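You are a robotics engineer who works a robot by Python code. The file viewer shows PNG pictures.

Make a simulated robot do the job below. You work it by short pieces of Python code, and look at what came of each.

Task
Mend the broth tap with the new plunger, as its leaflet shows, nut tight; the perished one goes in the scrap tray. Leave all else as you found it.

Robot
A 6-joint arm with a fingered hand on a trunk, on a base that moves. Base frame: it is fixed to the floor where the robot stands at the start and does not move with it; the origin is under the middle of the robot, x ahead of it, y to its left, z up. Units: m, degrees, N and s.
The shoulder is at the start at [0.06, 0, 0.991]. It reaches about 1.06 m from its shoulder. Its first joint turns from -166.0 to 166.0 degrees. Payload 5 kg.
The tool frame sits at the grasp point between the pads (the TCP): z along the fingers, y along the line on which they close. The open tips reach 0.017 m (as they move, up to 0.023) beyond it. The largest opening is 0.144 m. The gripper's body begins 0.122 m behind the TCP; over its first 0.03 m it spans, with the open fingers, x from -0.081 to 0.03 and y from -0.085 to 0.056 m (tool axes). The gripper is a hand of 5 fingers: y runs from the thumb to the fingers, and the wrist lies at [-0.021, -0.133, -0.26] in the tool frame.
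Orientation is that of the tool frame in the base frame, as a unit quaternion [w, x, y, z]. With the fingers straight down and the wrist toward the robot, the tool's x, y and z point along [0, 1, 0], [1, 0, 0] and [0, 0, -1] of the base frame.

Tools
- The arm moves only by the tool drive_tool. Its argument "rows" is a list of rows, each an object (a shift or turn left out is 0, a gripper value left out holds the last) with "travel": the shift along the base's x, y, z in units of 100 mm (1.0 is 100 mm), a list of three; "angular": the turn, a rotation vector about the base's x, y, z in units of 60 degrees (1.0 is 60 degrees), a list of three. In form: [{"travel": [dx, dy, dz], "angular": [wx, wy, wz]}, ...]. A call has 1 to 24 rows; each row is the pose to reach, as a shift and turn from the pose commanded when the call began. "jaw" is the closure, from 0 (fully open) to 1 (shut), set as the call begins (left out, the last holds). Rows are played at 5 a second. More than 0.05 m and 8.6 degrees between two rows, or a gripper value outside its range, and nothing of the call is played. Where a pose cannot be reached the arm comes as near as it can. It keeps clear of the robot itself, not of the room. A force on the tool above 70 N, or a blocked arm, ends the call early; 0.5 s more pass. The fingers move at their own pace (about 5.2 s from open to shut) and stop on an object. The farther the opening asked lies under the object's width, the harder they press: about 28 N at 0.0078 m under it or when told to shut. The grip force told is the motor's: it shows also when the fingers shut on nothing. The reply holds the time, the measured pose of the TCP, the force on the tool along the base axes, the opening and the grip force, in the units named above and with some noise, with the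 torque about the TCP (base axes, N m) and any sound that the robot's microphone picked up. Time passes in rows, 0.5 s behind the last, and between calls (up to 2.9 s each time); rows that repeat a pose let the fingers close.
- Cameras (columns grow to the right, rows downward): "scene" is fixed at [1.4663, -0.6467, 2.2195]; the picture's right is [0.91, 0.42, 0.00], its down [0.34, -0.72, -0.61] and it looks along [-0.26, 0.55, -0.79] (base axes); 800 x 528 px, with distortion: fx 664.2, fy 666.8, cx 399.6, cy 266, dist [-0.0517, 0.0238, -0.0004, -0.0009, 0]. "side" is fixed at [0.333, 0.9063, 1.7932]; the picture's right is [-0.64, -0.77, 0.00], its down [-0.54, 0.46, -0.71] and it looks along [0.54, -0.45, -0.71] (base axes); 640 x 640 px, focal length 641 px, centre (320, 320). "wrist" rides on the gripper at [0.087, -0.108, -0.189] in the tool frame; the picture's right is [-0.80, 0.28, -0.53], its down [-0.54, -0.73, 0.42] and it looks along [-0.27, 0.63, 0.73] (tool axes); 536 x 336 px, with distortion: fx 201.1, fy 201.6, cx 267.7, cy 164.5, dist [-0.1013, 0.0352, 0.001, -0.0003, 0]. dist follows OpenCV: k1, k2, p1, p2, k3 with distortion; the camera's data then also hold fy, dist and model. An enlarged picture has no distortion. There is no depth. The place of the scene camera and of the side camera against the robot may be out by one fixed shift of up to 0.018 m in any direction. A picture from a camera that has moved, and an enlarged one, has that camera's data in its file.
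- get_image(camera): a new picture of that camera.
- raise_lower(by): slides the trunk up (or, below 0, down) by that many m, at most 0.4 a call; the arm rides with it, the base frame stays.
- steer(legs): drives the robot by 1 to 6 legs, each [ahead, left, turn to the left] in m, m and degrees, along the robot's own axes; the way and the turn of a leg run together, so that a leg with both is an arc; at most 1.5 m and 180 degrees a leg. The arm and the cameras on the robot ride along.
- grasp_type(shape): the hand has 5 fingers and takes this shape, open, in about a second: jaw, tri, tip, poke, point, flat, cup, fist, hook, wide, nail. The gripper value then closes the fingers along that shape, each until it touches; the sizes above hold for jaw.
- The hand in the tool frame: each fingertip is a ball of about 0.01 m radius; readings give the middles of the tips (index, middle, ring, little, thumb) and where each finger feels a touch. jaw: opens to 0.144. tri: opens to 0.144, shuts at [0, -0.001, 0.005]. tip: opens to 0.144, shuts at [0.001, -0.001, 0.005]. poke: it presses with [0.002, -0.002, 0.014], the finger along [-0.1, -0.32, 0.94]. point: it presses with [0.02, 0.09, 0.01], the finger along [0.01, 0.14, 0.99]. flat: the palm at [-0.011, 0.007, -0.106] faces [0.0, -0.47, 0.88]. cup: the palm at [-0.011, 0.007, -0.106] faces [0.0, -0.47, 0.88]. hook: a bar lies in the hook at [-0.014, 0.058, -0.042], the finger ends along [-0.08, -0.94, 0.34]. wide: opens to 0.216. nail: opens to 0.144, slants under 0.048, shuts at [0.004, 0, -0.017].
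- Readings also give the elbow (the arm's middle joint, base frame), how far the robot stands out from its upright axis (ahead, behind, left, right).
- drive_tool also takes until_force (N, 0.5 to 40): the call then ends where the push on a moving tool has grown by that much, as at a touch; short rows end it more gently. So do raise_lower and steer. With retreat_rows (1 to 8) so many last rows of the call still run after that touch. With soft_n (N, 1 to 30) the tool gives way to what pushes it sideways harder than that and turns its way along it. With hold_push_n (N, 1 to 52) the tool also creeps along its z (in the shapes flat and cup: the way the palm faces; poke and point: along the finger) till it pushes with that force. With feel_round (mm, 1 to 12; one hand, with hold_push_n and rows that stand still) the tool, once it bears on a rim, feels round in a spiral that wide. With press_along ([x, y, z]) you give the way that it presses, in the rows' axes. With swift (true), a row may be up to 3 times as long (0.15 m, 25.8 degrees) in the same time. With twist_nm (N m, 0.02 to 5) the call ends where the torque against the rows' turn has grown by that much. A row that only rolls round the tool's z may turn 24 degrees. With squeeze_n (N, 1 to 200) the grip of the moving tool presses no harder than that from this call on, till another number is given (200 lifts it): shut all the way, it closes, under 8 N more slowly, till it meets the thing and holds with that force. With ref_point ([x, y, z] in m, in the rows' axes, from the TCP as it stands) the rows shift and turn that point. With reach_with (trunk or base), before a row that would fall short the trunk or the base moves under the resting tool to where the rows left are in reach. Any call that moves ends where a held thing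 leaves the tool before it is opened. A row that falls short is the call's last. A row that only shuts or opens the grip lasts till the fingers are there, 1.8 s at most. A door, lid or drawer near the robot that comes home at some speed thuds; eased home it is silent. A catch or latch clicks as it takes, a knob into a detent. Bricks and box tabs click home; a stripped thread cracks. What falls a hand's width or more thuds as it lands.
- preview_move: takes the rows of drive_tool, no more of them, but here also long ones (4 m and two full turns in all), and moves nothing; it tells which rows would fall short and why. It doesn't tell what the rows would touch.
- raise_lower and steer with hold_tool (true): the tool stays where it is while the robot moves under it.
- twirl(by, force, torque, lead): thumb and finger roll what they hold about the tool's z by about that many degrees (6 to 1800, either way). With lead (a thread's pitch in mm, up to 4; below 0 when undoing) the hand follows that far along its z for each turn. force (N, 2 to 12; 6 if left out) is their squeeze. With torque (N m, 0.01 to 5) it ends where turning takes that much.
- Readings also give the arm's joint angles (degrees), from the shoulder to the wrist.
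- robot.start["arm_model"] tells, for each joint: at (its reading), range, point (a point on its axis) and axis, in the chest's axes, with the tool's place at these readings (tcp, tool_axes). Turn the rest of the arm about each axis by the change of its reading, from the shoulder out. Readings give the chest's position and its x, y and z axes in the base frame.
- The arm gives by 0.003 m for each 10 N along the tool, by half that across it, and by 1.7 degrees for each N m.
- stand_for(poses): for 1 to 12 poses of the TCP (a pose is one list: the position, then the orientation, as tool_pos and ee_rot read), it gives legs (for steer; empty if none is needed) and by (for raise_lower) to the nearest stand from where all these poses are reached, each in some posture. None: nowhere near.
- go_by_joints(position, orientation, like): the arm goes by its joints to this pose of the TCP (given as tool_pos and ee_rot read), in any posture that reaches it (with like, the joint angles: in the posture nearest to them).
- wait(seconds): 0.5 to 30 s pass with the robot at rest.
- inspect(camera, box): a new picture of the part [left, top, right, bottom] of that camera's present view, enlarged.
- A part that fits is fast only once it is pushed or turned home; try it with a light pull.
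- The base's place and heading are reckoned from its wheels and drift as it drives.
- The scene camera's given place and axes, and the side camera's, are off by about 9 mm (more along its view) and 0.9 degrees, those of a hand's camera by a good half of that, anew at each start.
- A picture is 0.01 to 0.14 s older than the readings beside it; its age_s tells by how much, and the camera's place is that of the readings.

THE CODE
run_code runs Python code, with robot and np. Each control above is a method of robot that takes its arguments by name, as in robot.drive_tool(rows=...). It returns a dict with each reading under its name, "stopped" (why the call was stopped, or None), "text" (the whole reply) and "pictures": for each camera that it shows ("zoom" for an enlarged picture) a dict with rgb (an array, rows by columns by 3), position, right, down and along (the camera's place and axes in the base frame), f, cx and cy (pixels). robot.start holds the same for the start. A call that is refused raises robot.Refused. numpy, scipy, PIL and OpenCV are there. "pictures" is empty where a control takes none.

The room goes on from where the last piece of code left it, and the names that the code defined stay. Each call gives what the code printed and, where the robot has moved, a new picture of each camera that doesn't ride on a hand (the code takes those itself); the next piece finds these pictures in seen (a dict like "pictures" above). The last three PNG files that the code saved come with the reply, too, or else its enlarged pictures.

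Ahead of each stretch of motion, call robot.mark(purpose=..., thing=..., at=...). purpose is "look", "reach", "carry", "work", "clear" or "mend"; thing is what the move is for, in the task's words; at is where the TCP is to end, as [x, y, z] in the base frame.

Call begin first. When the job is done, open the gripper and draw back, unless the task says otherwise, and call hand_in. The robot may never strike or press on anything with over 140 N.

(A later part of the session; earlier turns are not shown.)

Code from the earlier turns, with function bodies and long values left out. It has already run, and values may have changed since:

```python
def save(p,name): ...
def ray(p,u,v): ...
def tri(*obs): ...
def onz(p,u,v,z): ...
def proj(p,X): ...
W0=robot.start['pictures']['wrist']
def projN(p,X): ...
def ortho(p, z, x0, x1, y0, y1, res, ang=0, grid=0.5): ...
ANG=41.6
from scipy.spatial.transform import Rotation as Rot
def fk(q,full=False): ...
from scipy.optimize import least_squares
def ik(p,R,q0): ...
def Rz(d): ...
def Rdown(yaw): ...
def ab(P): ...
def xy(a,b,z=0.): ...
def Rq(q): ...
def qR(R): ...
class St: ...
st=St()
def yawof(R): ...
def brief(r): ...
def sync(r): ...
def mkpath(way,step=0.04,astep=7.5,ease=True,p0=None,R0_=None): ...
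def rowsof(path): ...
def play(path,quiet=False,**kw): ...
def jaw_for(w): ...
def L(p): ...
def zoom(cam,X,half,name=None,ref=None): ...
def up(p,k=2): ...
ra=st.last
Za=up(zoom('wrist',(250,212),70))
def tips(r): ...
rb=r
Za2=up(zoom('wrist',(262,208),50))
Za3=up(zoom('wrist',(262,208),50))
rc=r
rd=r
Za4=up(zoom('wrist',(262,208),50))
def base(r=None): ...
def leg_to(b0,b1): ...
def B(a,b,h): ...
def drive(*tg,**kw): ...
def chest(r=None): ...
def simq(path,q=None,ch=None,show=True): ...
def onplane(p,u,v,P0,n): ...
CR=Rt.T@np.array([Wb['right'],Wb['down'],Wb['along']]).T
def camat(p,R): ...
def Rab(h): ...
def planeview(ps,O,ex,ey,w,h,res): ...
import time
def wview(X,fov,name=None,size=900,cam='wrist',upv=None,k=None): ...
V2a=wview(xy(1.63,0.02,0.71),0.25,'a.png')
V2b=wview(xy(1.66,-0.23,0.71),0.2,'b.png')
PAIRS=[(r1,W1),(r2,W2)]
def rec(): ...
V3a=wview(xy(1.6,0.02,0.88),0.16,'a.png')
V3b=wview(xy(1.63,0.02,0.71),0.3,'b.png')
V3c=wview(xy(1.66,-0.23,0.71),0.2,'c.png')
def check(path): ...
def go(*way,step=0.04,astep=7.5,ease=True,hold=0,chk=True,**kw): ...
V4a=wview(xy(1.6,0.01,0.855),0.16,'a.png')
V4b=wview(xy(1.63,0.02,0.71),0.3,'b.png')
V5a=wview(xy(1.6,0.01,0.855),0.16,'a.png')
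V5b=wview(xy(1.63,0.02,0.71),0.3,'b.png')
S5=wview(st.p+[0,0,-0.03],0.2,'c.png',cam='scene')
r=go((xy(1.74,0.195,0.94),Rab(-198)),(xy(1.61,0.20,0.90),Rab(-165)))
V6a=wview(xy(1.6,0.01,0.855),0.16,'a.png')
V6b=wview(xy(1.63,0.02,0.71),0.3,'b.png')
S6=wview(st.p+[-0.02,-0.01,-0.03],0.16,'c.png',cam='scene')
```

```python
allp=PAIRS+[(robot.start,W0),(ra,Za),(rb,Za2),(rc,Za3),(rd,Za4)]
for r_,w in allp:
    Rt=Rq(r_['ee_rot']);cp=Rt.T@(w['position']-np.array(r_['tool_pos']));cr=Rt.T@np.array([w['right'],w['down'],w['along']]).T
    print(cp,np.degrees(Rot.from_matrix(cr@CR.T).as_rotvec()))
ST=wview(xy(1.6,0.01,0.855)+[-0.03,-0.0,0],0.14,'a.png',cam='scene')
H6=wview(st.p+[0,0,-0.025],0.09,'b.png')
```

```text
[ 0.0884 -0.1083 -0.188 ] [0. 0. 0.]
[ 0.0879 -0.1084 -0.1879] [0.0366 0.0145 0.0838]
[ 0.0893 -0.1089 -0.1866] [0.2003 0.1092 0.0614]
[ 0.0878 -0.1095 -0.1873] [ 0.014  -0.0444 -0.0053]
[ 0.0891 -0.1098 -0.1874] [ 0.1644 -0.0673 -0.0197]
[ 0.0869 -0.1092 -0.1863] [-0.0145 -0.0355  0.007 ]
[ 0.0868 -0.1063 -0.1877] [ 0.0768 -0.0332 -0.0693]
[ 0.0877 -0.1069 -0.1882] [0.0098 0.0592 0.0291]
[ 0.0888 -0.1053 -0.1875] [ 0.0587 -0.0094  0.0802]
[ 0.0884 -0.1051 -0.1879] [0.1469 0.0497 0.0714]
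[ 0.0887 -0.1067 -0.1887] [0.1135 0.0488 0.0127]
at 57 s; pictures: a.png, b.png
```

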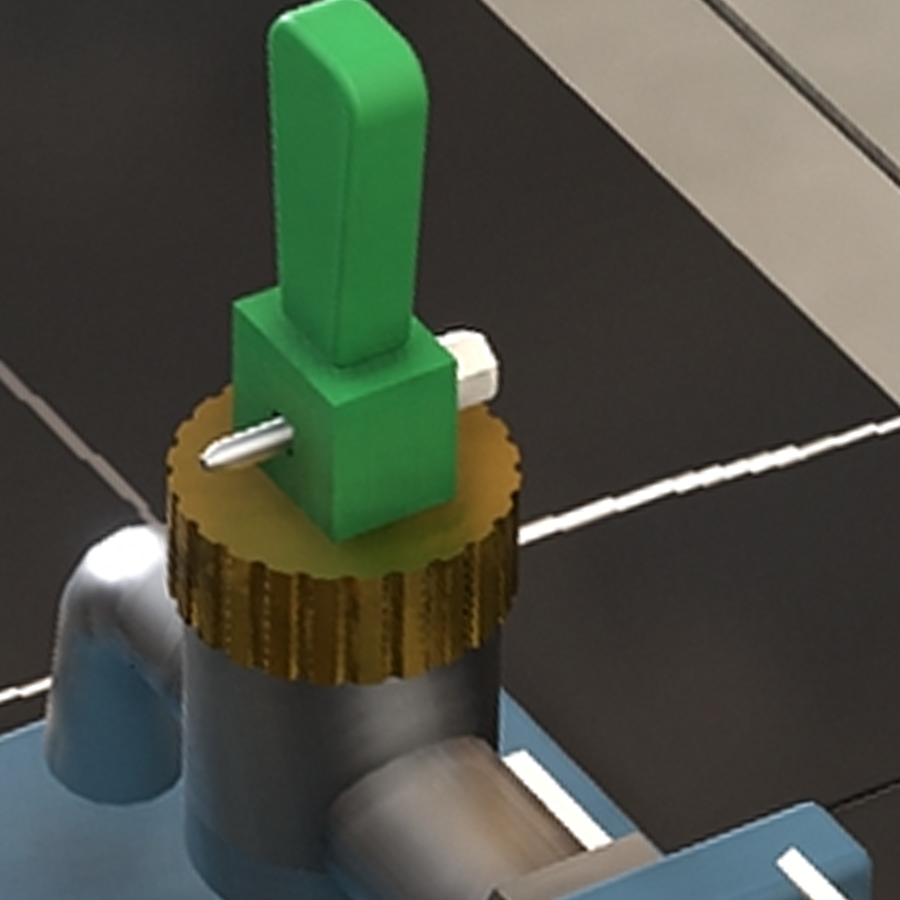

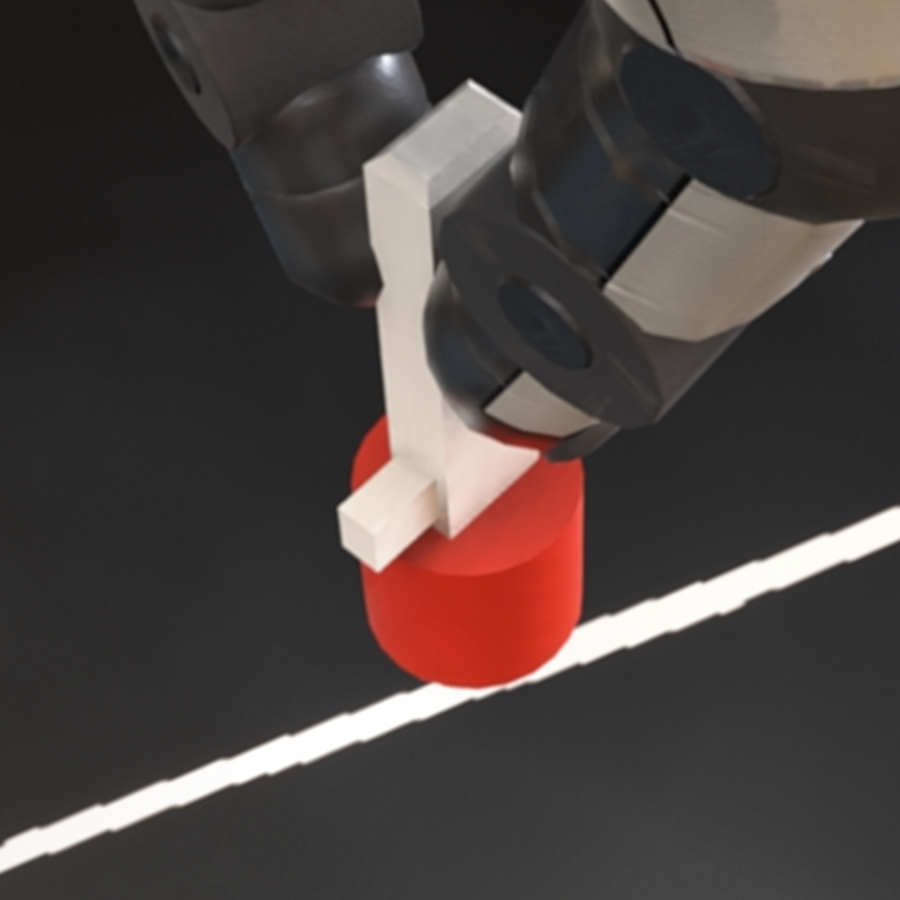

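```python
A_=[];b_=[];rots=[]
for r_,w in allp:
    Rt=Rq(r_['ee_rot']);A_.append(np.c_[Rt,np.eye(3)]);b_.append(w['position']-np.array(r_['tool_pos']));rots.append(Rt.T@np.array([w['right'],w['down'],w['along']]).T)
A_.append(np.c_[np.eye(3),np.zeros((3,3))]*2);b_.append(np.array([0.087,-0.108,-0.189])*2)
x=np.linalg.lstsq(np.vstack(A_),np.hstack(b_),rcond=None)[0];print(x,(np.vstack(A_)@x-np.hstack(b_)).std())
CRold=CR.copy();CP=x[:3];BIAS=x[3:];CR=Rot.from_matrix(np.array(rots)).mean().as_matrix()
def toolof(w):
    M=np.array([w['right'],w['down'],w['along']]).T;U,_,Vt=np.linalg.svd(M@CR.T);R=U@Vt;return np.array(w['position'])-R@CP,R
for V in(V2a,V2b,V3a,V3b,V3c,V4a,V4b,V5a,V5b,V6a,V6b,H6):
    U,_,Vt=np.linalg.svd(V['tR']@CRold@CR.T);V['tR']=U@Vt;V['tp']=V['position']-V['tR']@CP
for V in(Za,Za2,Za3,Za4): V['tp'],V['tR']=toolof(V);V['cam']='wrist'
OBS=[]
def O(name,*lst):
    for V,u,v in lst: OBS.append((name,V,u,v,None))
def OH(name,*lst):
    for V,u,v,T in lst: OBS.append((name,V,u,v,(T['tp'],T['tR'])))
O('L1',(V4b,236.5,385),(V5b,230.5,393.5),(V6b,321,269),(V6a,195,695),(V4a,146,865))
O('L2',(V4b,595,425.5),(V5b,589,431),(V6b,565.5,507));O('L2o',(V2a,521.5,346),(V3b,525,369))
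O('L3',(V4b,587,509),(V5b,583,513),(V6b,498.5,568.5));O('L3o',(V2a,595.5,404),(V3b,578,427))
O('L4',(V4b,220,467),(V5b,213.5,473.5),(V6b,254.5,322),(V6a,104,775))
O('seam',(V4b,476,877),(V5b,472,887),(V6b,174.5,782));O('seamo',(V2a,855,739),(V3b,750,749))
O('vend',(V4b,836,521),(V5b,831,526),(V6b,711,745));O('vendo',(V2a,750,277),(V3b,735,321))
O('vx',(V4b,823,310),(V5b,812.5,322),(V6b,862,562))
O('lf1',(V2b,380,433),(V3c,380,421));O('lf2',(V2b,454,482),(V3c,443,489))
O('tFL',(V4a,352,320),(V5a,342,329),(V6a,400,276),(ST,457,362))
O('tFR',(V4a,521,339),(V5a,513.5,345),(V6a,527,361))
O('tBR',(V4a,538.5,243),(V5a,527.5,259),(V6a,611,290),(ST,233,302))
O('bFR',(V4a,517.5,430),(V5a,508,447),(V6a,523,457))
O('bFL',(V4a,355.5,412),(V5a,346,431),(ST,455,497))
O('tBL',(V4a,373,226),(V5a,359,242),(ST,334,404))
O('hex1',(V4a,53,379),(V5a,47,421),(V6a,262,260));O('hex2',(V4a,129,386),(V5a,124,427),(V6a,311,294));O('hex3',(V4a,99,490),(V5a,91,522),(V6a,226,358))
OH('s++',(H6,364,164,H6),(S6,411,140,H6),(S5,313,247,V5a));OH('s+-',(H6,430,207,H6),(S6,433,133,H6),(S5,341,241,V5a));OH('s-+',(H6,471,79,H6),(S5,293,217,V5a))
OH('wt+',(H6,338,508,H6),(S6,457,362,H6),(S5,337,437,V5a));OH('wt-',(H6,376,535,H6),(S6,475,352,H6),(S5,360,432,V5a))
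OH('wb-',(H6,378,572,H6),(S6,476,385,H6),(S5,362,459,V5a));OH('wb+',(H6,342,543,H6),(S6,457,396,H6),(S5,340,466,V5a))
for i,(p1,p2) in enumerate(zip([(475,356),(527,386),(516,421),(465,392),(363,432),(357,384),(338,409)],[(652,199),(749,261),(731,324),(631,261),(395,377),(387,276),(346,323)])):
    O('p%d'%i,(Za,*p1),(Za2,*p2))
KN=[(Za,741,97,np.array(ra['fingertips'][0])),(Za2,664,112,np.array(rb['fingertips'][0]))]
LEVEL=[('L1','L2'),('L2','L3'),('L3','L4'),('seam','vend'),('vend','vx'),('L2','L2o'),('L3','L3o'),('seam','seamo'),('vend','vendo')]
CAL=np.zeros(12);SC0=xy(1.6,0.01,0.85)
def cal(V,c=None,dv=None):
    c=CAL if c is None else c;q=dict(V)
    if V['cam']=='wrist':
        dR=Rot.from_rotvec(V['tR']@c[3:6]).as_matrix();q['position']=V['position']+V['tR']@c[:3]
    else:
        dR=Rot.from_rotvec(c[9:12]).as_matrix();q['position']=SC0+dR@(V['position']-SC0)+c[6:9]
    for k in('right','down','along'):q[k]=dR@V[k]
    return q
def bundle(show=True):
    global CAL,PTS
    names=list(dict.fromkeys(o[0] for o in OBS));x0=[CAL]
    for n in names:
        ob=[o for o in OBS if o[0]==n]
        x0.append(np.array([0,0,0.02]) if ob[0][4] is not None else tri(*[(cal(V),u,v) for _,V,u,v,_ in ob])[0])
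    def res(x):
        c=x[:12];P=dict(zip(names,x[12:].reshape(-1,3)));out=[];cache={}
        def e(V,X,u,v,s):
            if id(V) not in cache: cache[id(V)]=cal(V,c)
            q=cache[id(V)];return (proj(q,X)-[u,v])/q['f']*np.linalg.norm(X-q['position'])/s
        for n,V,u,v,T in OBS: out.append(e(V,P[n] if T is None else T[0]+T[1]@P[n],u,v,0.0003))
        for V,u,v,X,*T in KN:
            T=T[0] if T else V
            out.append(e(V,T['tp']+T['tR']@X,u,v,0.0006))
        out.append([(P[a][2]-P[b][2])/0.0003 for a,b in LEVEL])
        out.append(c/np.r_[[0.004]*3,[0.008]*3,[0.05]*3,[0.03]*3])
        return np.hstack(out)
    s=least_squares(res,np.hstack(x0),x_scale=0.001,loss='soft_l1',f_scale=2);CAL=s.x[:12];PTS=dict(zip(names,s.x[12:].reshape(-1,3)))
    cov=np.linalg.inv(s.jac.T@s.jac);sd=np.sqrt(np.diag(cov))
    print('rms',np.sqrt((s.fun**2).mean()),'cal',CAL,'sd',sd[:12])
    if show:
        for i,n in enumerate(names):
            ob=[j for j,o in enumerate(OBS) if o[0]==n]
            print(n,PTS[n] if OBS[ob[0]][4] is not None else ab(PTS[n]),sd[12+3*i:15+3*i],[round(float(np.linalg.norm(s.fun[2*j:2*j+2])*0.3),1) for j in ob])
        print(s.fun[2*len(OBS):].round(1))
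bundle()
```

```text
[ 0.0871 -0.1079 -0.189   0.0018  0.     -0.0014] 0.0006665936366509692
rms 1.3394084165652107 cal [ 0.0009  0.0016  0.0003  0.0266  0.0119  0.0089  0.0406 -0.0275 -0.0017
  0.0121 -0.0146  0.0242] sd [0.0007 0.0007 0.0009 0.0015 0.0011 0.0017 0.0018 0.0087 0.0069 0.0154
 0.0046 0.0067]
L1 [ 1.6279 -0.0632  0.711 ] [0.0003 0.0005 0.0013] [0.8, 0.4, 0.3, 0.5, 0.9]
L2 [1.6244 0.0583 0.7108] [0.0004 0.0004 0.0013] [0.7, 0.9, 0.5]
L2o [1.6362 0.054  0.7108] [0.0011 0.0008 0.0013] [0.1, 0.1]
L3 [1.6545 0.0595 0.7108] [0.0004 0.0004 0.0013] [0.7, 0.9, 0.5]
L3o [1.6651 0.0552 0.7108] [0.001  0.0008 0.0013] [0.2, 0.2]
L4 [ 1.6585 -0.0621  0.7109] [0.0003 0.0004 0.0013] [1.0, 0.1, 0.2, 0.3]
seam [1.7728 0.0407 0.6906] [0.0005 0.0004 0.0016] [1.3, 0.3, 0.6]
seamo [1.7795 0.0397 0.6907] [0.0011 0.0007 0.0016] [0.9, 0.7]
vend [1.6381 0.1423 0.6904] [0.0006 0.0004 0.0016] [1.2, 0.8, 0.7]
vendo [1.649  0.1379 0.6904] [0.0014 0.0009 0.0016] [0.4, 0.4]
vx [1.5576 0.1328 0.6903] [0.0007 0.0006 0.0016] [1.1, 0.8, 0.9]
lf1 [ 1.6761 -0.2461  0.7177] [0.0008 0.0011 0.0024] [0.0, 0.0]
lf2 [ 1.6818 -0.2304  0.7039] [0.0008 0.001  0.0025] [0.1, 0.1]
tFL [ 1.5917 -0.0151  0.8673] [0.0004 0.0005 0.0012] [0.4, 0.8, 1.6, 0.2]
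tFR [1.5917 0.0156 0.8682] [0.0005 0.0006 0.0014] [0.0, 1.1, 1.4]
tBR [1.5687 0.0147 0.8675] [0.0005 0.0005 0.0012] [0.2, 1.1, 1.4, 0.1]
bFR [1.5912 0.0146 0.8409] [0.0005 0.0006 0.0015] [0.2, 1.0, 0.9]
bFL [ 1.592  -0.0155  0.8406] [0.0005 0.0005 0.0013] [0.3, 0.6, 0.2]
tBL [ 1.5696 -0.0158  0.8674] [0.0005 0.0006 0.0012] [0.5, 0.6, 0.1]
hex1 [ 1.5711 -0.085   0.8102] [0.0004 0.0008 0.0014] [0.5, 0.7, 0.2]
hex2 [ 1.5707 -0.0687  0.8104] [0.0004 0.0008 0.0013] [0.5, 0.6, 0.1]
hex3 [ 1.5968 -0.068   0.8106] [0.0004 0.0007 0.0013] [0.4, 0.6, 0.2]
s++ [ 0.005   0.0055 -0.0108] [0.0011 0.0014 0.0023] [0.1, 0.4, 0.3]
s+- [ 0.0031 -0.0012 -0.0096] [0.0012 0.0014 0.0024] [0.1, 0.6, 0.5]
s-+ [-0.0089  0.0075 -0.01  ] [0.0014 0.0016 0.0026] [0.1, 0.1]
wt+ [0.0132 0.0011 0.0349] [0.001  0.0013 0.0028] [0.2, 0.3, 0.3]
wt- [ 0.0123 -0.0041  0.035 ] [0.0011 0.0013 0.0028] [0.1, 0.1, 0.1]
wb- [ 0.0124 -0.0044  0.0422] [0.0011 0.0013 0.0029] [0.1, 0.2, 0.3]
wb+ [0.0131 0.0007 0.0425] [0.001  0.0013 0.0029] [0.2, 0.3, 0.4]
p0 [ 0.7212 -0.6257  0.7938] [0.0006 0.0012 0.0021] [0.1, 0.1]
p1 [ 0.7085 -0.6301  0.7922] [0.0006 0.0014 0.0022] [0.4, 0.4]
p2 [ 0.7058 -0.6233  0.7915] [0.0006 0.0015 0.0024] [0.7, 0.7]
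p3 [ 0.7182 -0.6195  0.7922] [0.0007 0.0015 0.0027] [0.7, 0.7]
p4 [ 0.7218 -0.6138  0.7514] [0.0006 0.0015 0.0032] [0.1, 0.1]
p5 [ 0.7312 -0.6174  0.7596] [0.0007 0.0014 0.0029] [0.1, 0.1]
p6 [ 0.7303 -0.6122  0.755 ] [0.0007 0.0014 0.0032] [0.2, 0.2]
[-0.3 -0.2 -0.7 -0.9  0.6  0.  -0.5  0.8  0.5  0.1  0.1 -0.2  0.   0.2
  0.4  0.1  3.3  1.5  1.1  0.8 -0.6 -0.   0.4 -0.5  0.8]
at 57 s; pictures: none, as the robot has not moved
```

```python
for V in(Za2,Za3,V4a,V5a):print(V['tp'],np.degrees(Rot.from_matrix(V['tR']@Rdown(yawof(V['tR'])).T).as_rotvec()),yawof(V['tR']))
print(rb['tool_pos'],rc['tool_pos'])
CAL=np.r_[CAL[:12],0,0,0]
def cray(V,u,v,c=None,dv=None):
    c=CAL if c is None else c
    d=V['along']+(u-V['cx'])/V['f']*V['right']+(v-V['cy'])/V['f']*V['down']
    if V['cam']=='wrist':
        x=CR.T@V['tR'].T@d;x=x/x[2];x[:2]*=1+c[12]+c[13]*(x[0]**2+x[1]**2)
        d=Rot.from_rotvec(c[3:6]).apply(CR@x);o=CP+c[:3]
        if dv is not None:
            dR=Rot.from_rotvec(dv[3:]);d=dR.apply(d);o=dR.apply(o)+dv[:3]
        o=V['tp']+V['tR']@o;d=V['tR']@d
    else:
        dR=Rot.from_rotvec(c[9:12]).as_matrix();o=SC0+dR@(V['position']-SC0)+c[6:9];d=dR@d
    return o,d/np.linalg.norm(d)
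def ctri(*obs):
    A=np.zeros((3,3));b=np.zeros(3);R=[]
    for p,u,v in obs:
        o,d=cray(p,u,v);M=np.eye(3)-np.outer(d,d);A+=M;b+=M@o;R.append((o,M))
    x=np.linalg.solve(A,b)
    return x,[round(float(np.linalg.norm(M@(x-o))),4) for o,M in R]
def cproj(V,X):
    uv=proj(V,X)
    for i in range(4):
        o,d=cray(V,*uv);e=(X-o)/np.linalg.norm(X-o)-d;uv=uv+V['f']*np.array([e@V['right'],e@V['down']])
    return uv
def conz(V,u,v,z):
    o,d=cray(V,u,v);return o+d*(z-o[2])/d[2]
def conplane(V,u,v,P0,n):
    o,d=cray(V,u,v);return o+d*((P0-o)@n)/(d@n)
def bundle(show=True,sp=0.0003,sr=0.001,sf=0.01):
    global CAL,PTS
    names=list(dict.fromkeys(o[0] for o in OBS));key=lambda V:tuple(V['tp'].round(4))
    poses=list(dict.fromkeys(key(o[1]) for o in OBS if o[1]['cam']=='wrist' and o[4] is None));NC=15;NP=NC+6*len(poses)
    x0=[CAL,np.zeros(6*len(poses))]
    for n in names:
        ob=[o for o in OBS if o[0]==n]
        x0.append(np.array([0,0,0.02]) if ob[0][4] is not None else ctri(*[(V,u,v) for _,V,u,v,_ in ob])[0])
    def res(x):
        c=x[:NC];DV=dict(zip(poses,x[NC:NP].reshape(-1,6)));P=dict(zip(names,x[NP:].reshape(-1,3)));out=[]
        def e(V,X,u,v,s,dv=None):
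            o,d=cray(V,u,v,c,dv);w=X-o;w=w-d*(w@d);return np.array([w@V['right'],w@V['down']])/s
        for n,V,u,v,T in OBS: out.append(e(V,P[n] if T is None else T[0]+T[1]@P[n],u,v,0.0003,DV[key(V)] if V['cam']=='wrist' and T is None else None))
        for V,u,v,X,*T in KN:
            T=T[0] if T else V
            out.append(e(V,T['tp']+T['tR']@X,u,v,0.0006))
        out.append([(P[a][2]-P[b][2])/0.0003 for a,b in LEVEL])
        out.append(c/np.r_[[0.004]*3,[0.008]*3,[0.05]*3,[0.03]*3,sf,sf/2,1])
        out.append((x[NC:NP].reshape(-1,6)/np.r_[[sp]*3,[sr]*3]).ravel())
        return np.hstack(out)
    s=least_squares(res,np.hstack(x0),x_scale=0.001,loss='soft_l1',f_scale=2,max_nfev=12,diff_step=None);CAL=s.x[:NC];PTS=dict(zip(names,s.x[NP:].reshape(-1,3)))
    cov=np.linalg.inv(s.jac.T@s.jac);sd=np.sqrt(np.diag(cov))
    print('rms',np.sqrt((s.fun**2).mean()),'cal',CAL,'sd',sd[:NC]);print(s.x[NC:NP].reshape(-1,6))
    if show:
        for i,n in enumerate(names):
            ob=[j for j,o in enumerate(OBS) if o[0]==n]
            print(n,PTS[n] if OBS[ob[0]][4] is not None else ab(PTS[n]),sd[NP+3*i:NP+3+3*i],[round(float(np.linalg.norm(s.fun[2*j:2*j+2])*0.3),1) for j in ob])
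        print(s.fun[2*len(OBS):2*len(OBS)+2*len(KN)].round(1))
t0=time.time();bundle();print(time.time()-t0)
```

```text
[0.9505 0.0022 0.7754] [0.1211 0.2089 0.    ] -31.491613443510047
[0.9505 0.0022 0.7755] [0.1176 0.1972 0.    ] -31.48301549769151
[1.2184 1.3244 1.0093] [ 0.1608  0.2614 -0.0004] -160.02117121490446
[1.2205 1.3238 0.9469] [ 0.2336  0.1279 -0.0001] -160.00724215135304
[0.9476, 0.0022, 0.7768] [0.9476, 0.0023, 0.7768]
rms 7.349580067861058 cal [-0.0002  0.0017  0.001   0.0248  0.0131  0.0098  0.0401 -0.0275  0.0003
  0.0145 -0.0136  0.0265 -0.0002  0.0009 -0.    ] sd [0.0016 0.0017 0.0022 0.0039 0.0029 0.0046 0.0027 0.0133 0.0098 0.0207
 0.0073 0.0106 0.0054 0.0031 1.    ]
[[-0.0001 -0.0003 -0.0003  0.0013  0.      0.0002]
 [ 0.0001  0.0004 -0.0005 -0.0011  0.0002 -0.    ]
 [ 0.0001  0.0001  0.0012 -0.0013 -0.0003  0.0002]
 [-0.     -0.0002 -0.0001  0.0001  0.0001  0.0004]
 [-0.     -0.0001  0.      0.0001  0.0002 -0.0003]
 [ 0.     -0.0001  0.0001  0.0001  0.     -0.0001]
 [-0.0002 -0.0001 -0.0001 -0.0001  0.0001  0.    ]]
L1 [ 1.6267 -0.0625  0.7102] [0.0009 0.0011 0.0032] [0.2, 0.3, 0.3, 0.5, 0.2]
L2 [1.6233 0.0592 0.71  ] [0.0011 0.0008 0.0032] [0.1, 0.2, 0.2]
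L2o [1.6354 0.0549 0.7098] [0.0028 0.002  0.0032] [0.2, 0.1]
L3 [1.6535 0.0604 0.7101] [0.0011 0.0007 0.0032] [0.2, 0.2, 0.2]
L3o [1.6644 0.0559 0.7101] [0.0028 0.0019 0.0032] [0.3, 0.3]
L4 [ 1.6572 -0.0614  0.7103] [0.0009 0.001  0.0032] [0.2, 0.3, 0.2, 0.3]
seam [1.772  0.0418 0.693 ] [0.0012 0.0009 0.0035] [0.3, 0.3, 0.3]
seamo [1.78   0.0382 0.6939] [0.0026 0.0017 0.0035] [0.6, 0.2]
vend [1.6374 0.1431 0.6908] [0.0014 0.0008 0.0036] [0.2, 0.2, 0.3]
vendo [1.6489 0.1379 0.6906] [0.0034 0.0023 0.0036] [0.2, 0.2]
vx [1.5569 0.1337 0.6906] [0.0015 0.0011 0.0036] [0.4, 0.1, 0.6]
lf1 [ 1.6754 -0.2454  0.718 ] [0.0015 0.0015 0.0037] [0.0, 0.1]
lf2 [ 1.6811 -0.2298  0.7042] [0.0016 0.0015 0.0038] [0.0, 0.0]
tFL [ 1.592  -0.0136  0.8682] [0.0011 0.001  0.0025] [0.2, 0.3, 1.0, 0.2]
tFR [1.5913 0.0168 0.8681] [0.0011 0.001  0.0026] [0.3, 0.5, 1.0]
tBR [1.5692 0.0161 0.8684] [0.0012 0.0011 0.0025] [0.1, 0.4, 0.9, 0.2]
bFR [1.5907 0.0158 0.8408] [0.0011 0.001  0.0026] [0.3, 0.3, 0.7]
bFL [ 1.5926 -0.0143  0.8419] [0.0011 0.001  0.0026] [0.1, 0.1, 0.6]
tBL [ 1.5702 -0.0146  0.8686] [0.0012 0.0011 0.0025] [0.5, 0.3, 0.5]
hex1 [ 1.5702 -0.084   0.81  ] [0.0011 0.0014 0.0028] [0.1, 0.2, 0.1]
hex2 [ 1.5698 -0.0677  0.8103] [0.001  0.0014 0.0028] [0.2, 0.1, 0.3]
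hex3 [ 1.596  -0.067   0.8104] [0.001  0.0012 0.0028] [0.1, 0.2, 0.2]
s++ [-0.0027  0.0056  0.0039] [0.0072 0.003  0.0125] [7.8, 12.4, 10.5]
s+- [ 0.0013 -0.0013  0.0042] [0.0019 0.0024 0.0176] [7.9, 12.2, 13.5]
s-+ [-0.0105  0.0075  0.0095] [0.0025 0.0028 0.035 ] [11.9, 18.1]
wt+ [0.0131 0.0007 0.0324] [0.0017 0.0022 0.0043] [0.7, 1.2, 1.7]
wt- [ 0.0125 -0.0049  0.0324] [0.0017 0.0022 0.0043] [0.2, 1.7, 1.8]
wb- [ 0.0133 -0.0051  0.0349] [0.0019 0.0024 0.0053] [2.0, 4.6, 3.7]
wb+ [ 0.0142 -0.0001  0.0349] [0.002  0.0025 0.0054] [2.1, 4.5, 4.4]
p0 [ 0.7205 -0.626   0.7939] [0.0011 0.0023 0.0036] [0.1, 0.1]
p1 [ 0.7078 -0.6303  0.7925] [0.001  0.0023 0.0035] [0.1, 0.2]
p2 [ 0.7052 -0.6233  0.7922] [0.001  0.0024 0.0037] [0.4, 0.4]
p3 [ 0.7176 -0.6195  0.7928] [0.0011 0.0024 0.0039] [0.4, 0.4]
p4 [ 0.7211 -0.6141  0.7516] [0.0012 0.0028 0.0056] [0.4, 0.3]
p5 [ 0.7304 -0.6178  0.7597] [0.0013 0.0026 0.0052] [0.3, 0.3]
p6 [ 0.7295 -0.6127  0.755 ] [0.0012 0.0026 0.0055] [0.1, 0.0]
[-1.3 -0.9 -1.7 -1.5]
4.115672588348389
at 57 s; pictures: none, as the robot has not moved
```

```python
import inspect as _i
_ls=least_squares
def bundle(show=True,sp=0.0005,sr=0.0015,sf=0.01):
    global CAL,PTS,DVS
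    names=list(dict.fromkeys(o[0] for o in OBS));key=lambda V:tuple(V['tp'].round(4))
    poses=list(dict.fromkeys(key(o[1]) for o in OBS if o[1]['cam']=='wrist' and o[4] is None));NC=15;NP=NC+6*len(poses)
    x0=[CAL,np.zeros(6*len(poses))]
    for n in names:
        ob=[o for o in OBS if o[0]==n]
        x0.append(np.array([0,0,0.02]) if ob[0][4] is not None else ctri(*[(V,u,v) for _,V,u,v,_ in ob])[0])
    def res(x):
        c=x[:NC];DV=dict(zip(poses,x[NC:NP].reshape(-1,6)));P=dict(zip(names,x[NP:].reshape(-1,3)));out=[]
        def e(V,X,u,v,s,dv=None):
            o,d=cray(V,u,v,c,dv);w=X-o;w=w-d*(w@d);return np.array([w@V['right'],w@V['down']])/s
        for n,V,u,v,T in OBS: out.append(e(V,P[n] if T is None else T[0]+T[1]@P[n],u,v,0.0003,DV[key(V)] if V['cam']=='wrist' and T is None else None))
        for V,u,v,X,*T in KN:
            T=T[0] if T else V
            out.append(e(V,T['tp']+T['tR']@X,u,v,0.0006))
        out.append([(P[a][2]-P[b][2])/0.0003 for a,b in LEVEL])
        out.append(c/np.r_[[0.004]*3,[0.01]*3,[0.05]*3,[0.03]*3,sf,sf/2,1])
        out.append((x[NC:NP].reshape(-1,6)/np.r_[[sp]*3,[sr]*3]).ravel())
        return np.hstack(out)
    s=least_squares(res,np.hstack(x0),method='lm');CAL=s.x[:NC];PTS=dict(zip(names,s.x[NP:].reshape(-1,3)))
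    cov=np.linalg.inv(s.jac.T@s.jac);sd=np.sqrt(np.diag(cov))
    print('rms',np.sqrt((s.fun**2).mean()),'cal',CAL,'sd',sd[:NC]);DVS=s.x[NC:NP].reshape(-1,6)
    if show:
        print(DVS)
        for i,n in enumerate(names):
            if show is not True and n not in show: continue
            ob=[j for j,o in enumerate(OBS) if o[0]==n]
            print(n,PTS[n] if OBS[ob[0]][4] is not None else ab(PTS[n]),sd[NP+3*i:NP+3+3*i],[round(float(np.linalg.norm(s.fun[2*j:2*j+2])*0.3),1) for j in ob])
        print(s.fun[2*len(OBS):2*len(OBS)+2*len(KN)].round(1))
LEVEL.remove(('seam','vend'))
bundle()
```

```text
rms 0.5254220800515698 cal [ 0.0055 -0.0055 -0.0007  0.0093 -0.0018  0.0042  0.0427 -0.0196 -0.0038
  0.0126 -0.0043  0.0281 -0.0046  0.0039  0.    ] sd [0.0017 0.0015 0.0021 0.0032 0.0034 0.0054 0.0022 0.01   0.0067 0.0147
 0.0053 0.0088 0.0055 0.0031 1.    ]
[[ 0.0003 -0.0009  0.      0.0022 -0.0003 -0.0002]
 [-0.0003  0.0007 -0.0002 -0.0012 -0.0007  0.0001]
 [ 0.      0.0002  0.0003 -0.001   0.0002  0.0001]
 [ 0.0003 -0.0003  0.0002  0.0006  0.0003  0.0001]
 [-0.0002  0.0003 -0.0001 -0.0007 -0.0001  0.0001]
 [ 0.0002  0.0002  0.      0.0001 -0.0002 -0.0001]
 [-0.0002 -0.0002 -0.     -0.0003  0.0004  0.    ]]
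L1 [ 1.6299 -0.0615  0.715 ] [0.0011 0.0012 0.0032] [0.0, 0.1, 0.1, 0.1, 0.0]
L2 [1.6249 0.0594 0.715 ] [0.0014 0.0009 0.0032] [0.1, 0.1, 0.1]
L2o [1.63   0.0562 0.715 ] [0.0035 0.0023 0.0032] [0.1, 0.1]
L3 [1.655  0.0608 0.715 ] [0.0013 0.0009 0.0032] [0.1, 0.1, 0.1]
L3o [1.6593 0.0573 0.7149] [0.0034 0.0022 0.0032] [0.3, 0.3]
L4 [ 1.6602 -0.0601  0.715 ] [0.0011 0.0012 0.0032] [0.1, 0.1, 0.0, 0.1]
seam [1.7731 0.0433 0.6981] [0.0014 0.0011 0.0036] [0.3, 0.3, 0.2]
seamo [1.776  0.0399 0.6982] [0.0032 0.002  0.0036] [0.3, 0.3]
vend [1.6386 0.1432 0.6983] [0.0018 0.0009 0.0036] [0.3, 0.1, 0.2]
vendo [1.6439 0.1387 0.6983] [0.0042 0.0027 0.0036] [0.2, 0.2]
vx [1.5586 0.1335 0.6983] [0.0019 0.0012 0.0036] [0.3, 0.1, 0.2]
lf1 [ 1.6715 -0.2458  0.7183] [0.0019 0.0018 0.0043] [0.1, 0.1]
lf2 [ 1.6768 -0.2298  0.7043] [0.002  0.0018 0.0044] [0.1, 0.1]
tFL [ 1.5952 -0.0168  0.8706] [0.0012 0.0011 0.0025] [0.2, 0.2, 0.3, 0.1]
tFR [1.5947 0.0137 0.8714] [0.0012 0.0011 0.0025] [0.2, 0.3, 0.1]
tBR [1.572  0.0128 0.8713] [0.0012 0.0011 0.0025] [0.0, 0.2, 0.3, 0.1]
bFR [1.594  0.0134 0.8444] [0.0012 0.0011 0.0027] [0.0, 0.0, 0.0]
bFL [ 1.5951 -0.0169  0.8442] [0.0011 0.001  0.0026] [0.0, 0.0, 0.0]
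tBL [ 1.573  -0.0178  0.8712] [0.0012 0.0012 0.0025] [0.4, 0.5, 0.1]
hex1 [ 1.5743 -0.0857  0.8128] [0.0012 0.0016 0.0028] [0.2, 0.2, 0.0]
hex2 [ 1.5737 -0.0695  0.8132] [0.0012 0.0015 0.0028] [0.2, 0.1, 0.2]
hex3 [ 1.5999 -0.0686  0.8132] [0.0011 0.0014 0.0028] [0.0, 0.2, 0.2]
s++ [ 0.0074  0.0025 -0.0145] [0.0015 0.002  0.0029] [0.3, 0.5, 0.3]
s+- [ 0.0054 -0.0042 -0.0131] [0.0016 0.002  0.003 ] [0.2, 0.5, 0.6]
s-+ [-0.0065  0.0045 -0.0137] [0.0018 0.0021 0.0032] [0.1, 0.1]
wt+ [ 0.0152 -0.0015  0.031 ] [0.0015 0.0019 0.0034] [0.1, 0.3, 0.3]
wt- [ 0.0143 -0.0066  0.0312] [0.0015 0.0019 0.0034] [0.1, 0.1, 0.1]
wb- [ 0.0144 -0.0069  0.0384] [0.0015 0.0019 0.0035] [0.2, 0.2, 0.2]
wb+ [ 0.0151 -0.0018  0.0386] [0.0015 0.0019 0.0034] [0.3, 0.3, 0.5]
p0 [ 0.7197 -0.6303  0.7859] [0.0013 0.0029 0.0043] [0.1, 0.1]
p1 [ 0.7065 -0.6344  0.7854] [0.0012 0.0029 0.0042] [0.0, 0.0]
p2 [ 0.7036 -0.6274  0.7845] [0.0011 0.003  0.0043] [0.2, 0.2]
p3 [ 0.7164 -0.6239  0.784 ] [0.0012 0.0029 0.0045] [0.4, 0.4]
p4 [ 0.7188 -0.621   0.7359] [0.0014 0.0035 0.0067] [0.4, 0.4]
p5 [ 0.7291 -0.6244  0.7453] [0.0015 0.0032 0.0062] [0.1, 0.1]
p6 [ 0.7278 -0.6197  0.7387] [0.0015 0.0034 0.0067] [0.1, 0.1]
[ 0.2  0.7  0.  -0.5]
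at 57 s; pictures: none, as the robot has not moved
```

```python
st.p=st.p+BIAS
def sync(r):
    st.p=np.array(r['tool_pos'])+BIAS;st.R=Rq(r['ee_rot']);st.last=r
def brief(r):
    R=Rq(r['ee_rot'])
    print('t',r['t'],'stop',r['stopped'],'ab',ab(np.array(r['tool_pos'])+BIAS),'yaw %.1f'%((yawof(R)-ANG)%360-360),'z',ab(R[:,2]).round(3),'F',ab(r['contact_force']).round(1),'T',ab(r['torque']).round(2),'w',r['width'],'g',r['grip_force'],'q',r['joint angles'])
    ex={k:v for k,v in r.items() if k not in robot.start and 'joints allow' not in k}
    if ex: print('   ',ex)
def where():
    w=robot.get_image(camera='wrist')['pictures']['wrist'];p,R=toolof(w)
    print('true ab',ab(p),'cmd',ab(st.p),'err mm',(ab(p-st.p)*1000).round(1),'rot err',ab(np.degrees(Rot.from_matrix(R@st.R.T).as_rotvec())).round(2));return p,R
NEWP=xy(1.49,0.20,0.7695)
robot.mark(purpose='carry',thing='new plunger',at=L(NEWP))
r=go((NEWP+[0,0,0.05],Rab(-185)),(NEWP+[0,0,0.012],None));where()
r=go((NEWP+[0,0,-0.012],None),step=0.002,ease=False,until_force=2.5);where()
S7=wview(st.p+[-0.035,0,-0.03],0.16,'a.png',cam='scene')
H7=wview(st.p+[0,0,-0.025],0.09,'b.png')
```

```text
t 59.0 stop None ab [1.4901 0.2006 0.7805] yaw -184.9 z [-0.004  0.005 -1.   ] F [ 0.1 -0.5 -0.4] T [ 0.02 -0.01 -0.04] w 0.0037 g 15.0 q [18.6, 26.6, 0.0, 95.3, 16.1, 27.0, -40.2]
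    {'touch': [[0.0014, 0.0032, 0.0047], None, None, None, [-0.0003, -0.0051, 0.0043]]}
true ab [1.4898 0.1996 0.7815] cmd [1.49   0.2    0.7815] err mm [-0.2 -0.4 -0. ] rot err [0.26 0.25 0.18]
t 61.5 stop stopped in row 10: the force on the tool changed by as much as was asked; the commanded pose now lies on the row's line, as far along as the tool got ab [1.4887 0.2002 0.7681] yaw -184.9 z [-0.003  0.003 -1.   ] F [0.1 0.1 1.2] T [ 0.02 -0.02 -0.01] w 0.0038 g 15.5 q [18.5, 27.7, 0.0, 95.7, 17.8, 25.5, -41.2]
    {'touch': [[0.0014, 0.0022, 0.0056], None, None, None, [0.0001, -0.0042, 0.0037]], 'stopped in row 10': "the force on the tool changed by as much as was asked; the commanded pose now lies on the row's line, as far along as the tool got"}
true ab [1.4889 0.2008 0.768 ] cmd [1.4887 0.2002 0.7681] err mm [ 0.2  0.6 -0. ] rot err [ 0.01 -0.05  0.16]
at 61 s; pictures: scene, side, a.png, b.png
```

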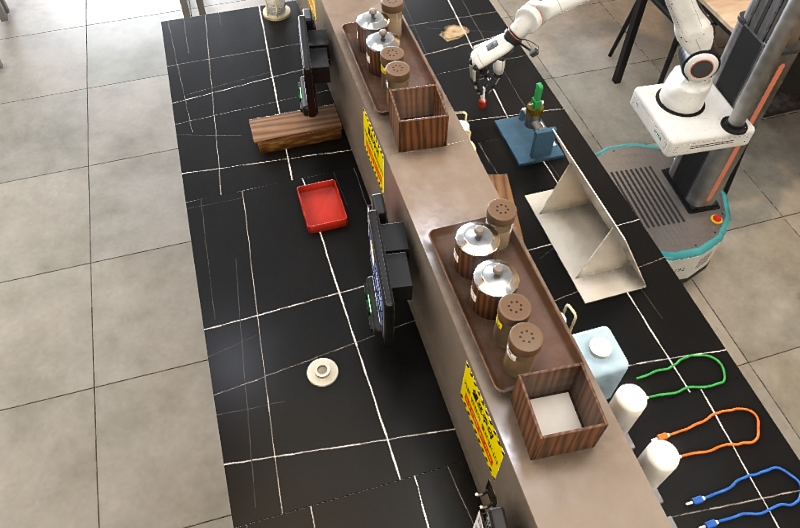

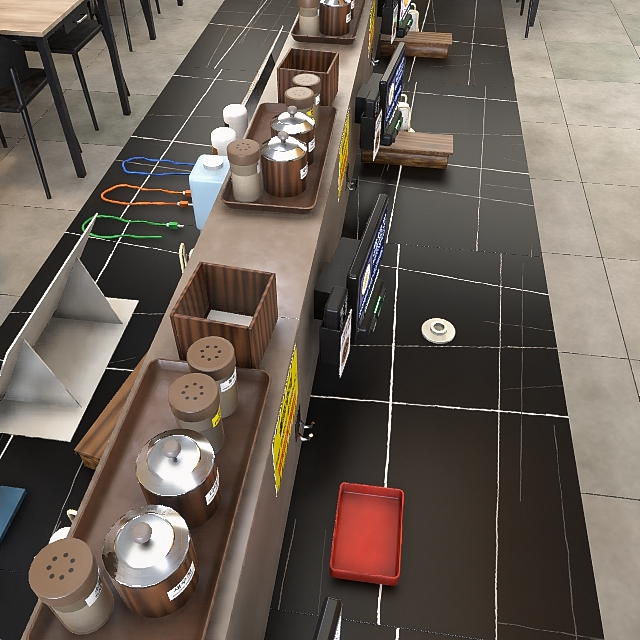

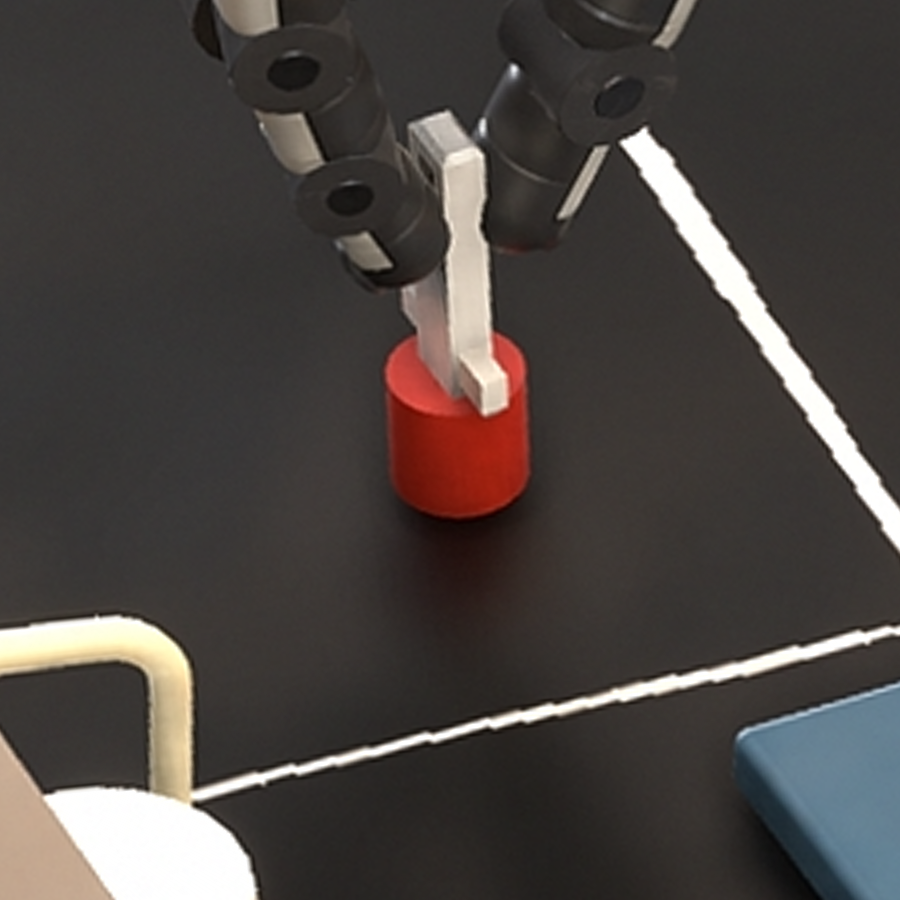

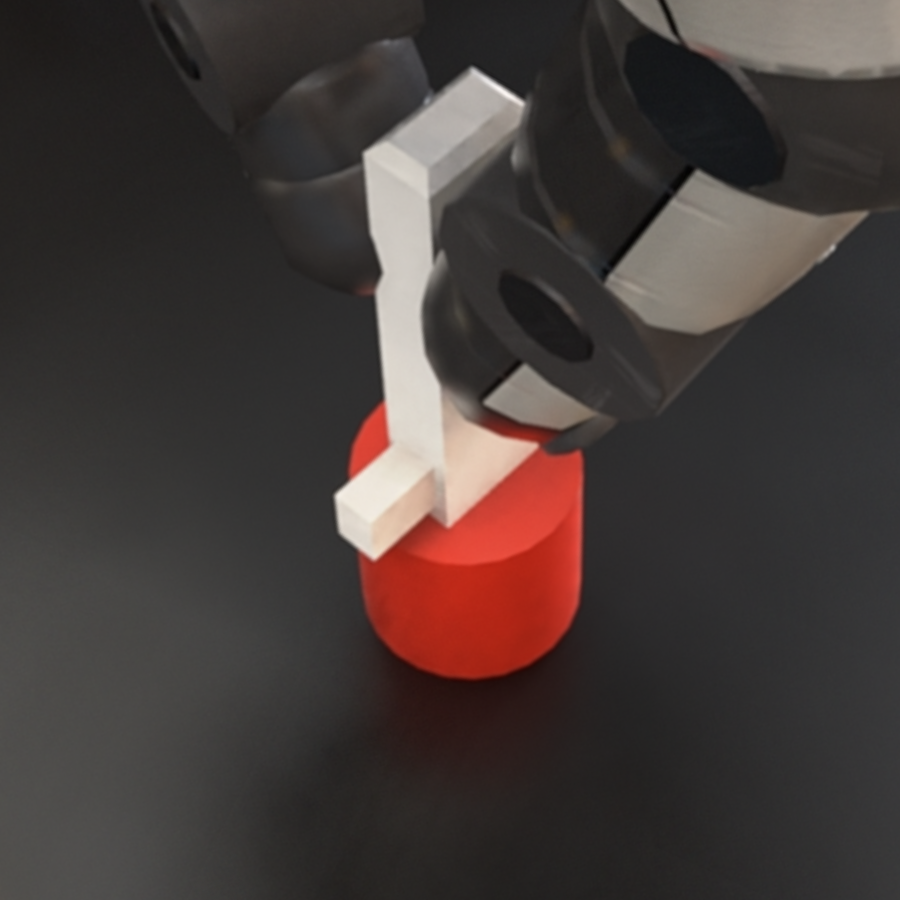

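```python
NEWP_T=(H7['tp'].copy(),H7['tR'].copy())
robot.mark(purpose='clear',thing='new plunger',at=L(st.p+[0,0,0.06]))
r=go((st.p,None),hold=1,jaw=jaw_for(0.03),chk=False);print(r['fingertips'])
S8=wview(st.p+[-0.035,0,-0.03],0.16,'a.png',cam='scene')
H8=wview(st.p+[0,0,-0.02],0.10,'b.png')
print('head end',*(lambda t:(ab(t[0]),t[1]))(ctri((V4a,427,439),(V5a,416,447),(V6a,412,416))))
print('head base top',*(lambda t:(ab(t[0]),t[1]))(ctri((V4a,436,366),(V5a,426,376),(V6a,459,357))))
print('nut centre',*(lambda t:(ab(t[0]),t[1]))(ctri((V4a,446,381),(V5a,435,402),(V6a,502,390),(ST,344,470))))
print('lever top',*(lambda t:(ab(t[0]),t[1]))(ctri((V4a,448,40),(V5a,437,26))))
print('tip',ab(conz(ST,203,461,0.857)))
for i in(0,4): print(cproj(H8,H8['tp']+H8['tR']@H8['tips'][i]),cproj(S8,H8['tp']+H8['tR']@H8['tips'][i]))
```

```text
t 63.4 stop None ab [1.4908 0.2004 0.7688] yaw -184.9 z [-0.003  0.003 -1.   ] F [ 0.7 -0.7 -0.5] T [-0.01  0.02  0.03] w 0.0323 g 0.1 q [18.6, 27.7, 0.0, 95.7, 17.9, 25.6, -41.4]
    {'mean force': [-0.21, -0.04, 0.46]}
[[-0.0005, 0.0259, 0.006], [-0.0113, -0.007, -0.0686], [-0.0352, -0.0092, -0.0787], [-0.0513, -0.0119, -0.0879], [-0.0007, -0.026, 0.0039]]
head end [ 1.6084 -0.0008  0.857 ] [0.0013, 0.001, 0.0004]
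head base top [ 1.5957 -0.0015  0.8619] [0.0012, 0.0009, 0.0003]
nut centre [ 1.5839 -0.0017  0.8433] [0.001, 0.0012, 0.0005, 0.0003]
lever top [ 1.575  -0.003   0.9221] [0.0008, 0.0008]
tip [ 1.5573 -0.0042  0.857 ]
[307.4583 160.558 ] [321.3045 259.7389]
[612.576  451.3319] [596.6442 195.0611]
at 63 s; pictures: scene, side, a.png, b.png
```

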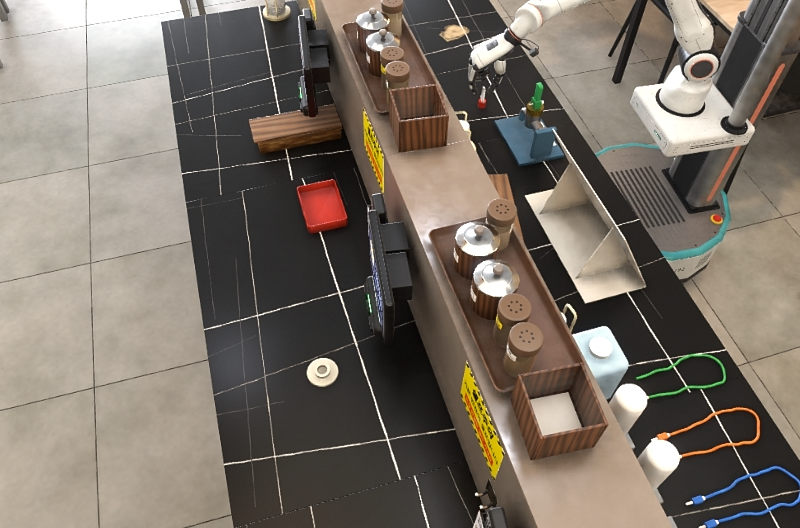

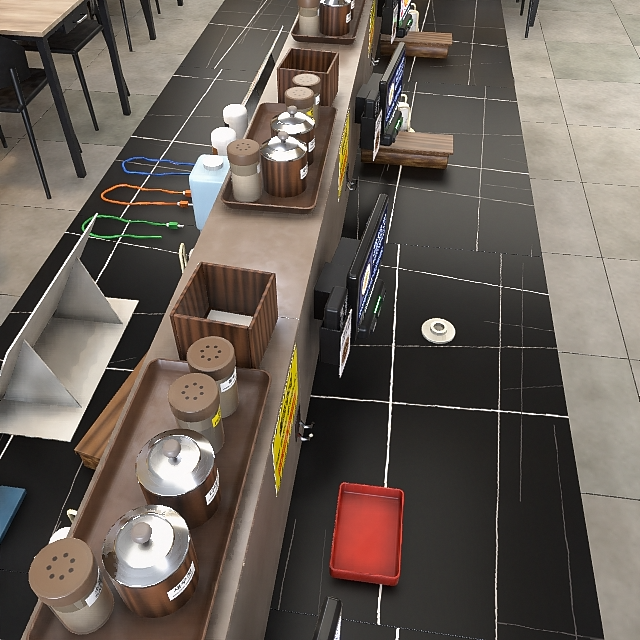

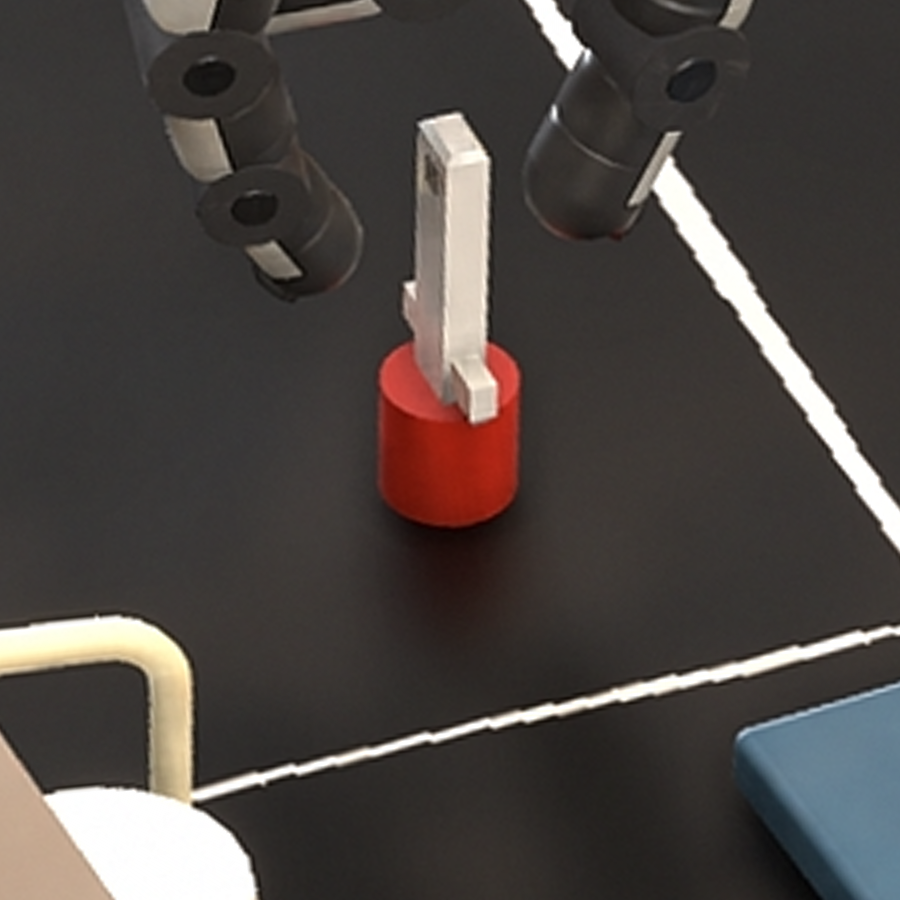

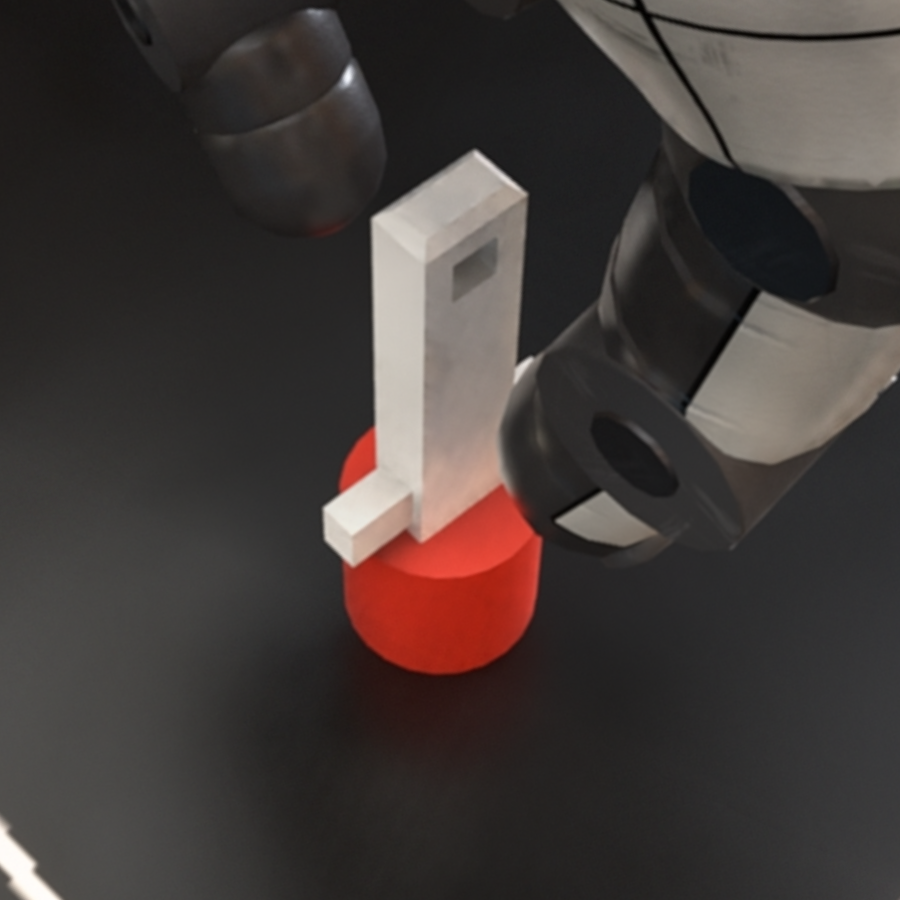

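```python
KN+= [(H8,303,154,H8['tips'][0]),(S8,311,243,H8['tips'][0],H8),(S8,582,181,H8['tips'][4],H8)]
O('n++',(H8,371,218),(S8,446,167));O('n+-',(H8,425,264),(S8,489,162));O('n-+',(H8,476,151),(S8,417,124))
O('nwt+',(H8,324,508),(S8,471,390));O('nwt-',(H8,353,535),(S8,497,386));O('nwb-',(H8,353,567),(S8,497,419));O('nwb+',(H8,325,541),(S8,471,423))
TY=2.3
robot.mark(purpose='reach',thing='pin',at=L(xy(1.606,-0.001,0.862)))
r=go((st.p+[0,0,0.06],None),(xy(1.63,0.17,0.91),Rab(-235)),(xy(1.665,0.06,0.91),Rab(-262)),(xy(1.65,0.0,0.885),Rab(-270+TY)),jaw=jaw_for(0.026));where();rec()
SO=np.array([-0.04,0.005,0.0])
V9=wview(xy(1.61,0.0,0.865),0.14,'a.png')
S9=wview(xy(1.615,0.0,0.865)+SO,0.16,'b.png',cam='scene')
V9b=wview(xy(1.62,0.07,0.71),0.3,'c.png')
print(r['fingertips'])
for i in(0,4): print(cproj(V9,V9['tp']+V9['tR']@V9['tips'][i]),cproj(S9,V9['tp']+V9['tR']@V9['tips'][i]))
for n in('tFL','tFR','tBL','tBR','bFL'):print(n,cproj(V9,PTS[n]),cproj(S9,PTS[n]))
for n in('L1','L2','L3','L4','vx','vend'):print(n,cproj(V9b,PTS[n]))
```

```text
t 66.9 stop None ab [ 1.6519 -0.0008  0.8842] yaw -267.8 z [-0.002  0.005 -1.   ] F [-1.   0.4  0.1] T [0.01 0.03 0.01] w 0.0326 g 0.0 q [-18.9, 11.1, 0.0, 101.5, -65.8, 97.0, 86.3]
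true ab [1.6497 0.0002 0.8839] cmd [1.65  0.    0.885] err mm [-0.3  0.2 -1.1] rot err [ 0.05  0.17 -0.03]
[[0.0065, 0.0229, 0.0051], [-0.0183, -0.0052, -0.0664], [-0.0353, -0.0101, -0.0777], [-0.0524, -0.0127, -0.0878], [0.0004, -0.0238, 0.0039]]
[597.2959 183.7904] [523.2284 209.8696]
[775.0554 395.105 ] [694.8384 323.5262]
tFL [405.7073 504.4232] [404.7676 437.4988]
tFR [335.5208 340.3858] [317.0622 345.0611]
tBL [264.1923 556.8246] [298.4902 475.6255]
tBR [197.2469 389.5163] [208.3679 386.1555]
bFL [408.7272 579.0197] [404.0333 556.3984]
L1 [614.869  795.4279]
L2 [476.1165 440.4925]
L3 [561.6643 414.5308]
L4 [711.8234 761.0171]
vx [238.5551 331.5525]
vend [444.8776 259.6501]
at 83 s; pictures: scene, side, a.png, b.png, c.png
```

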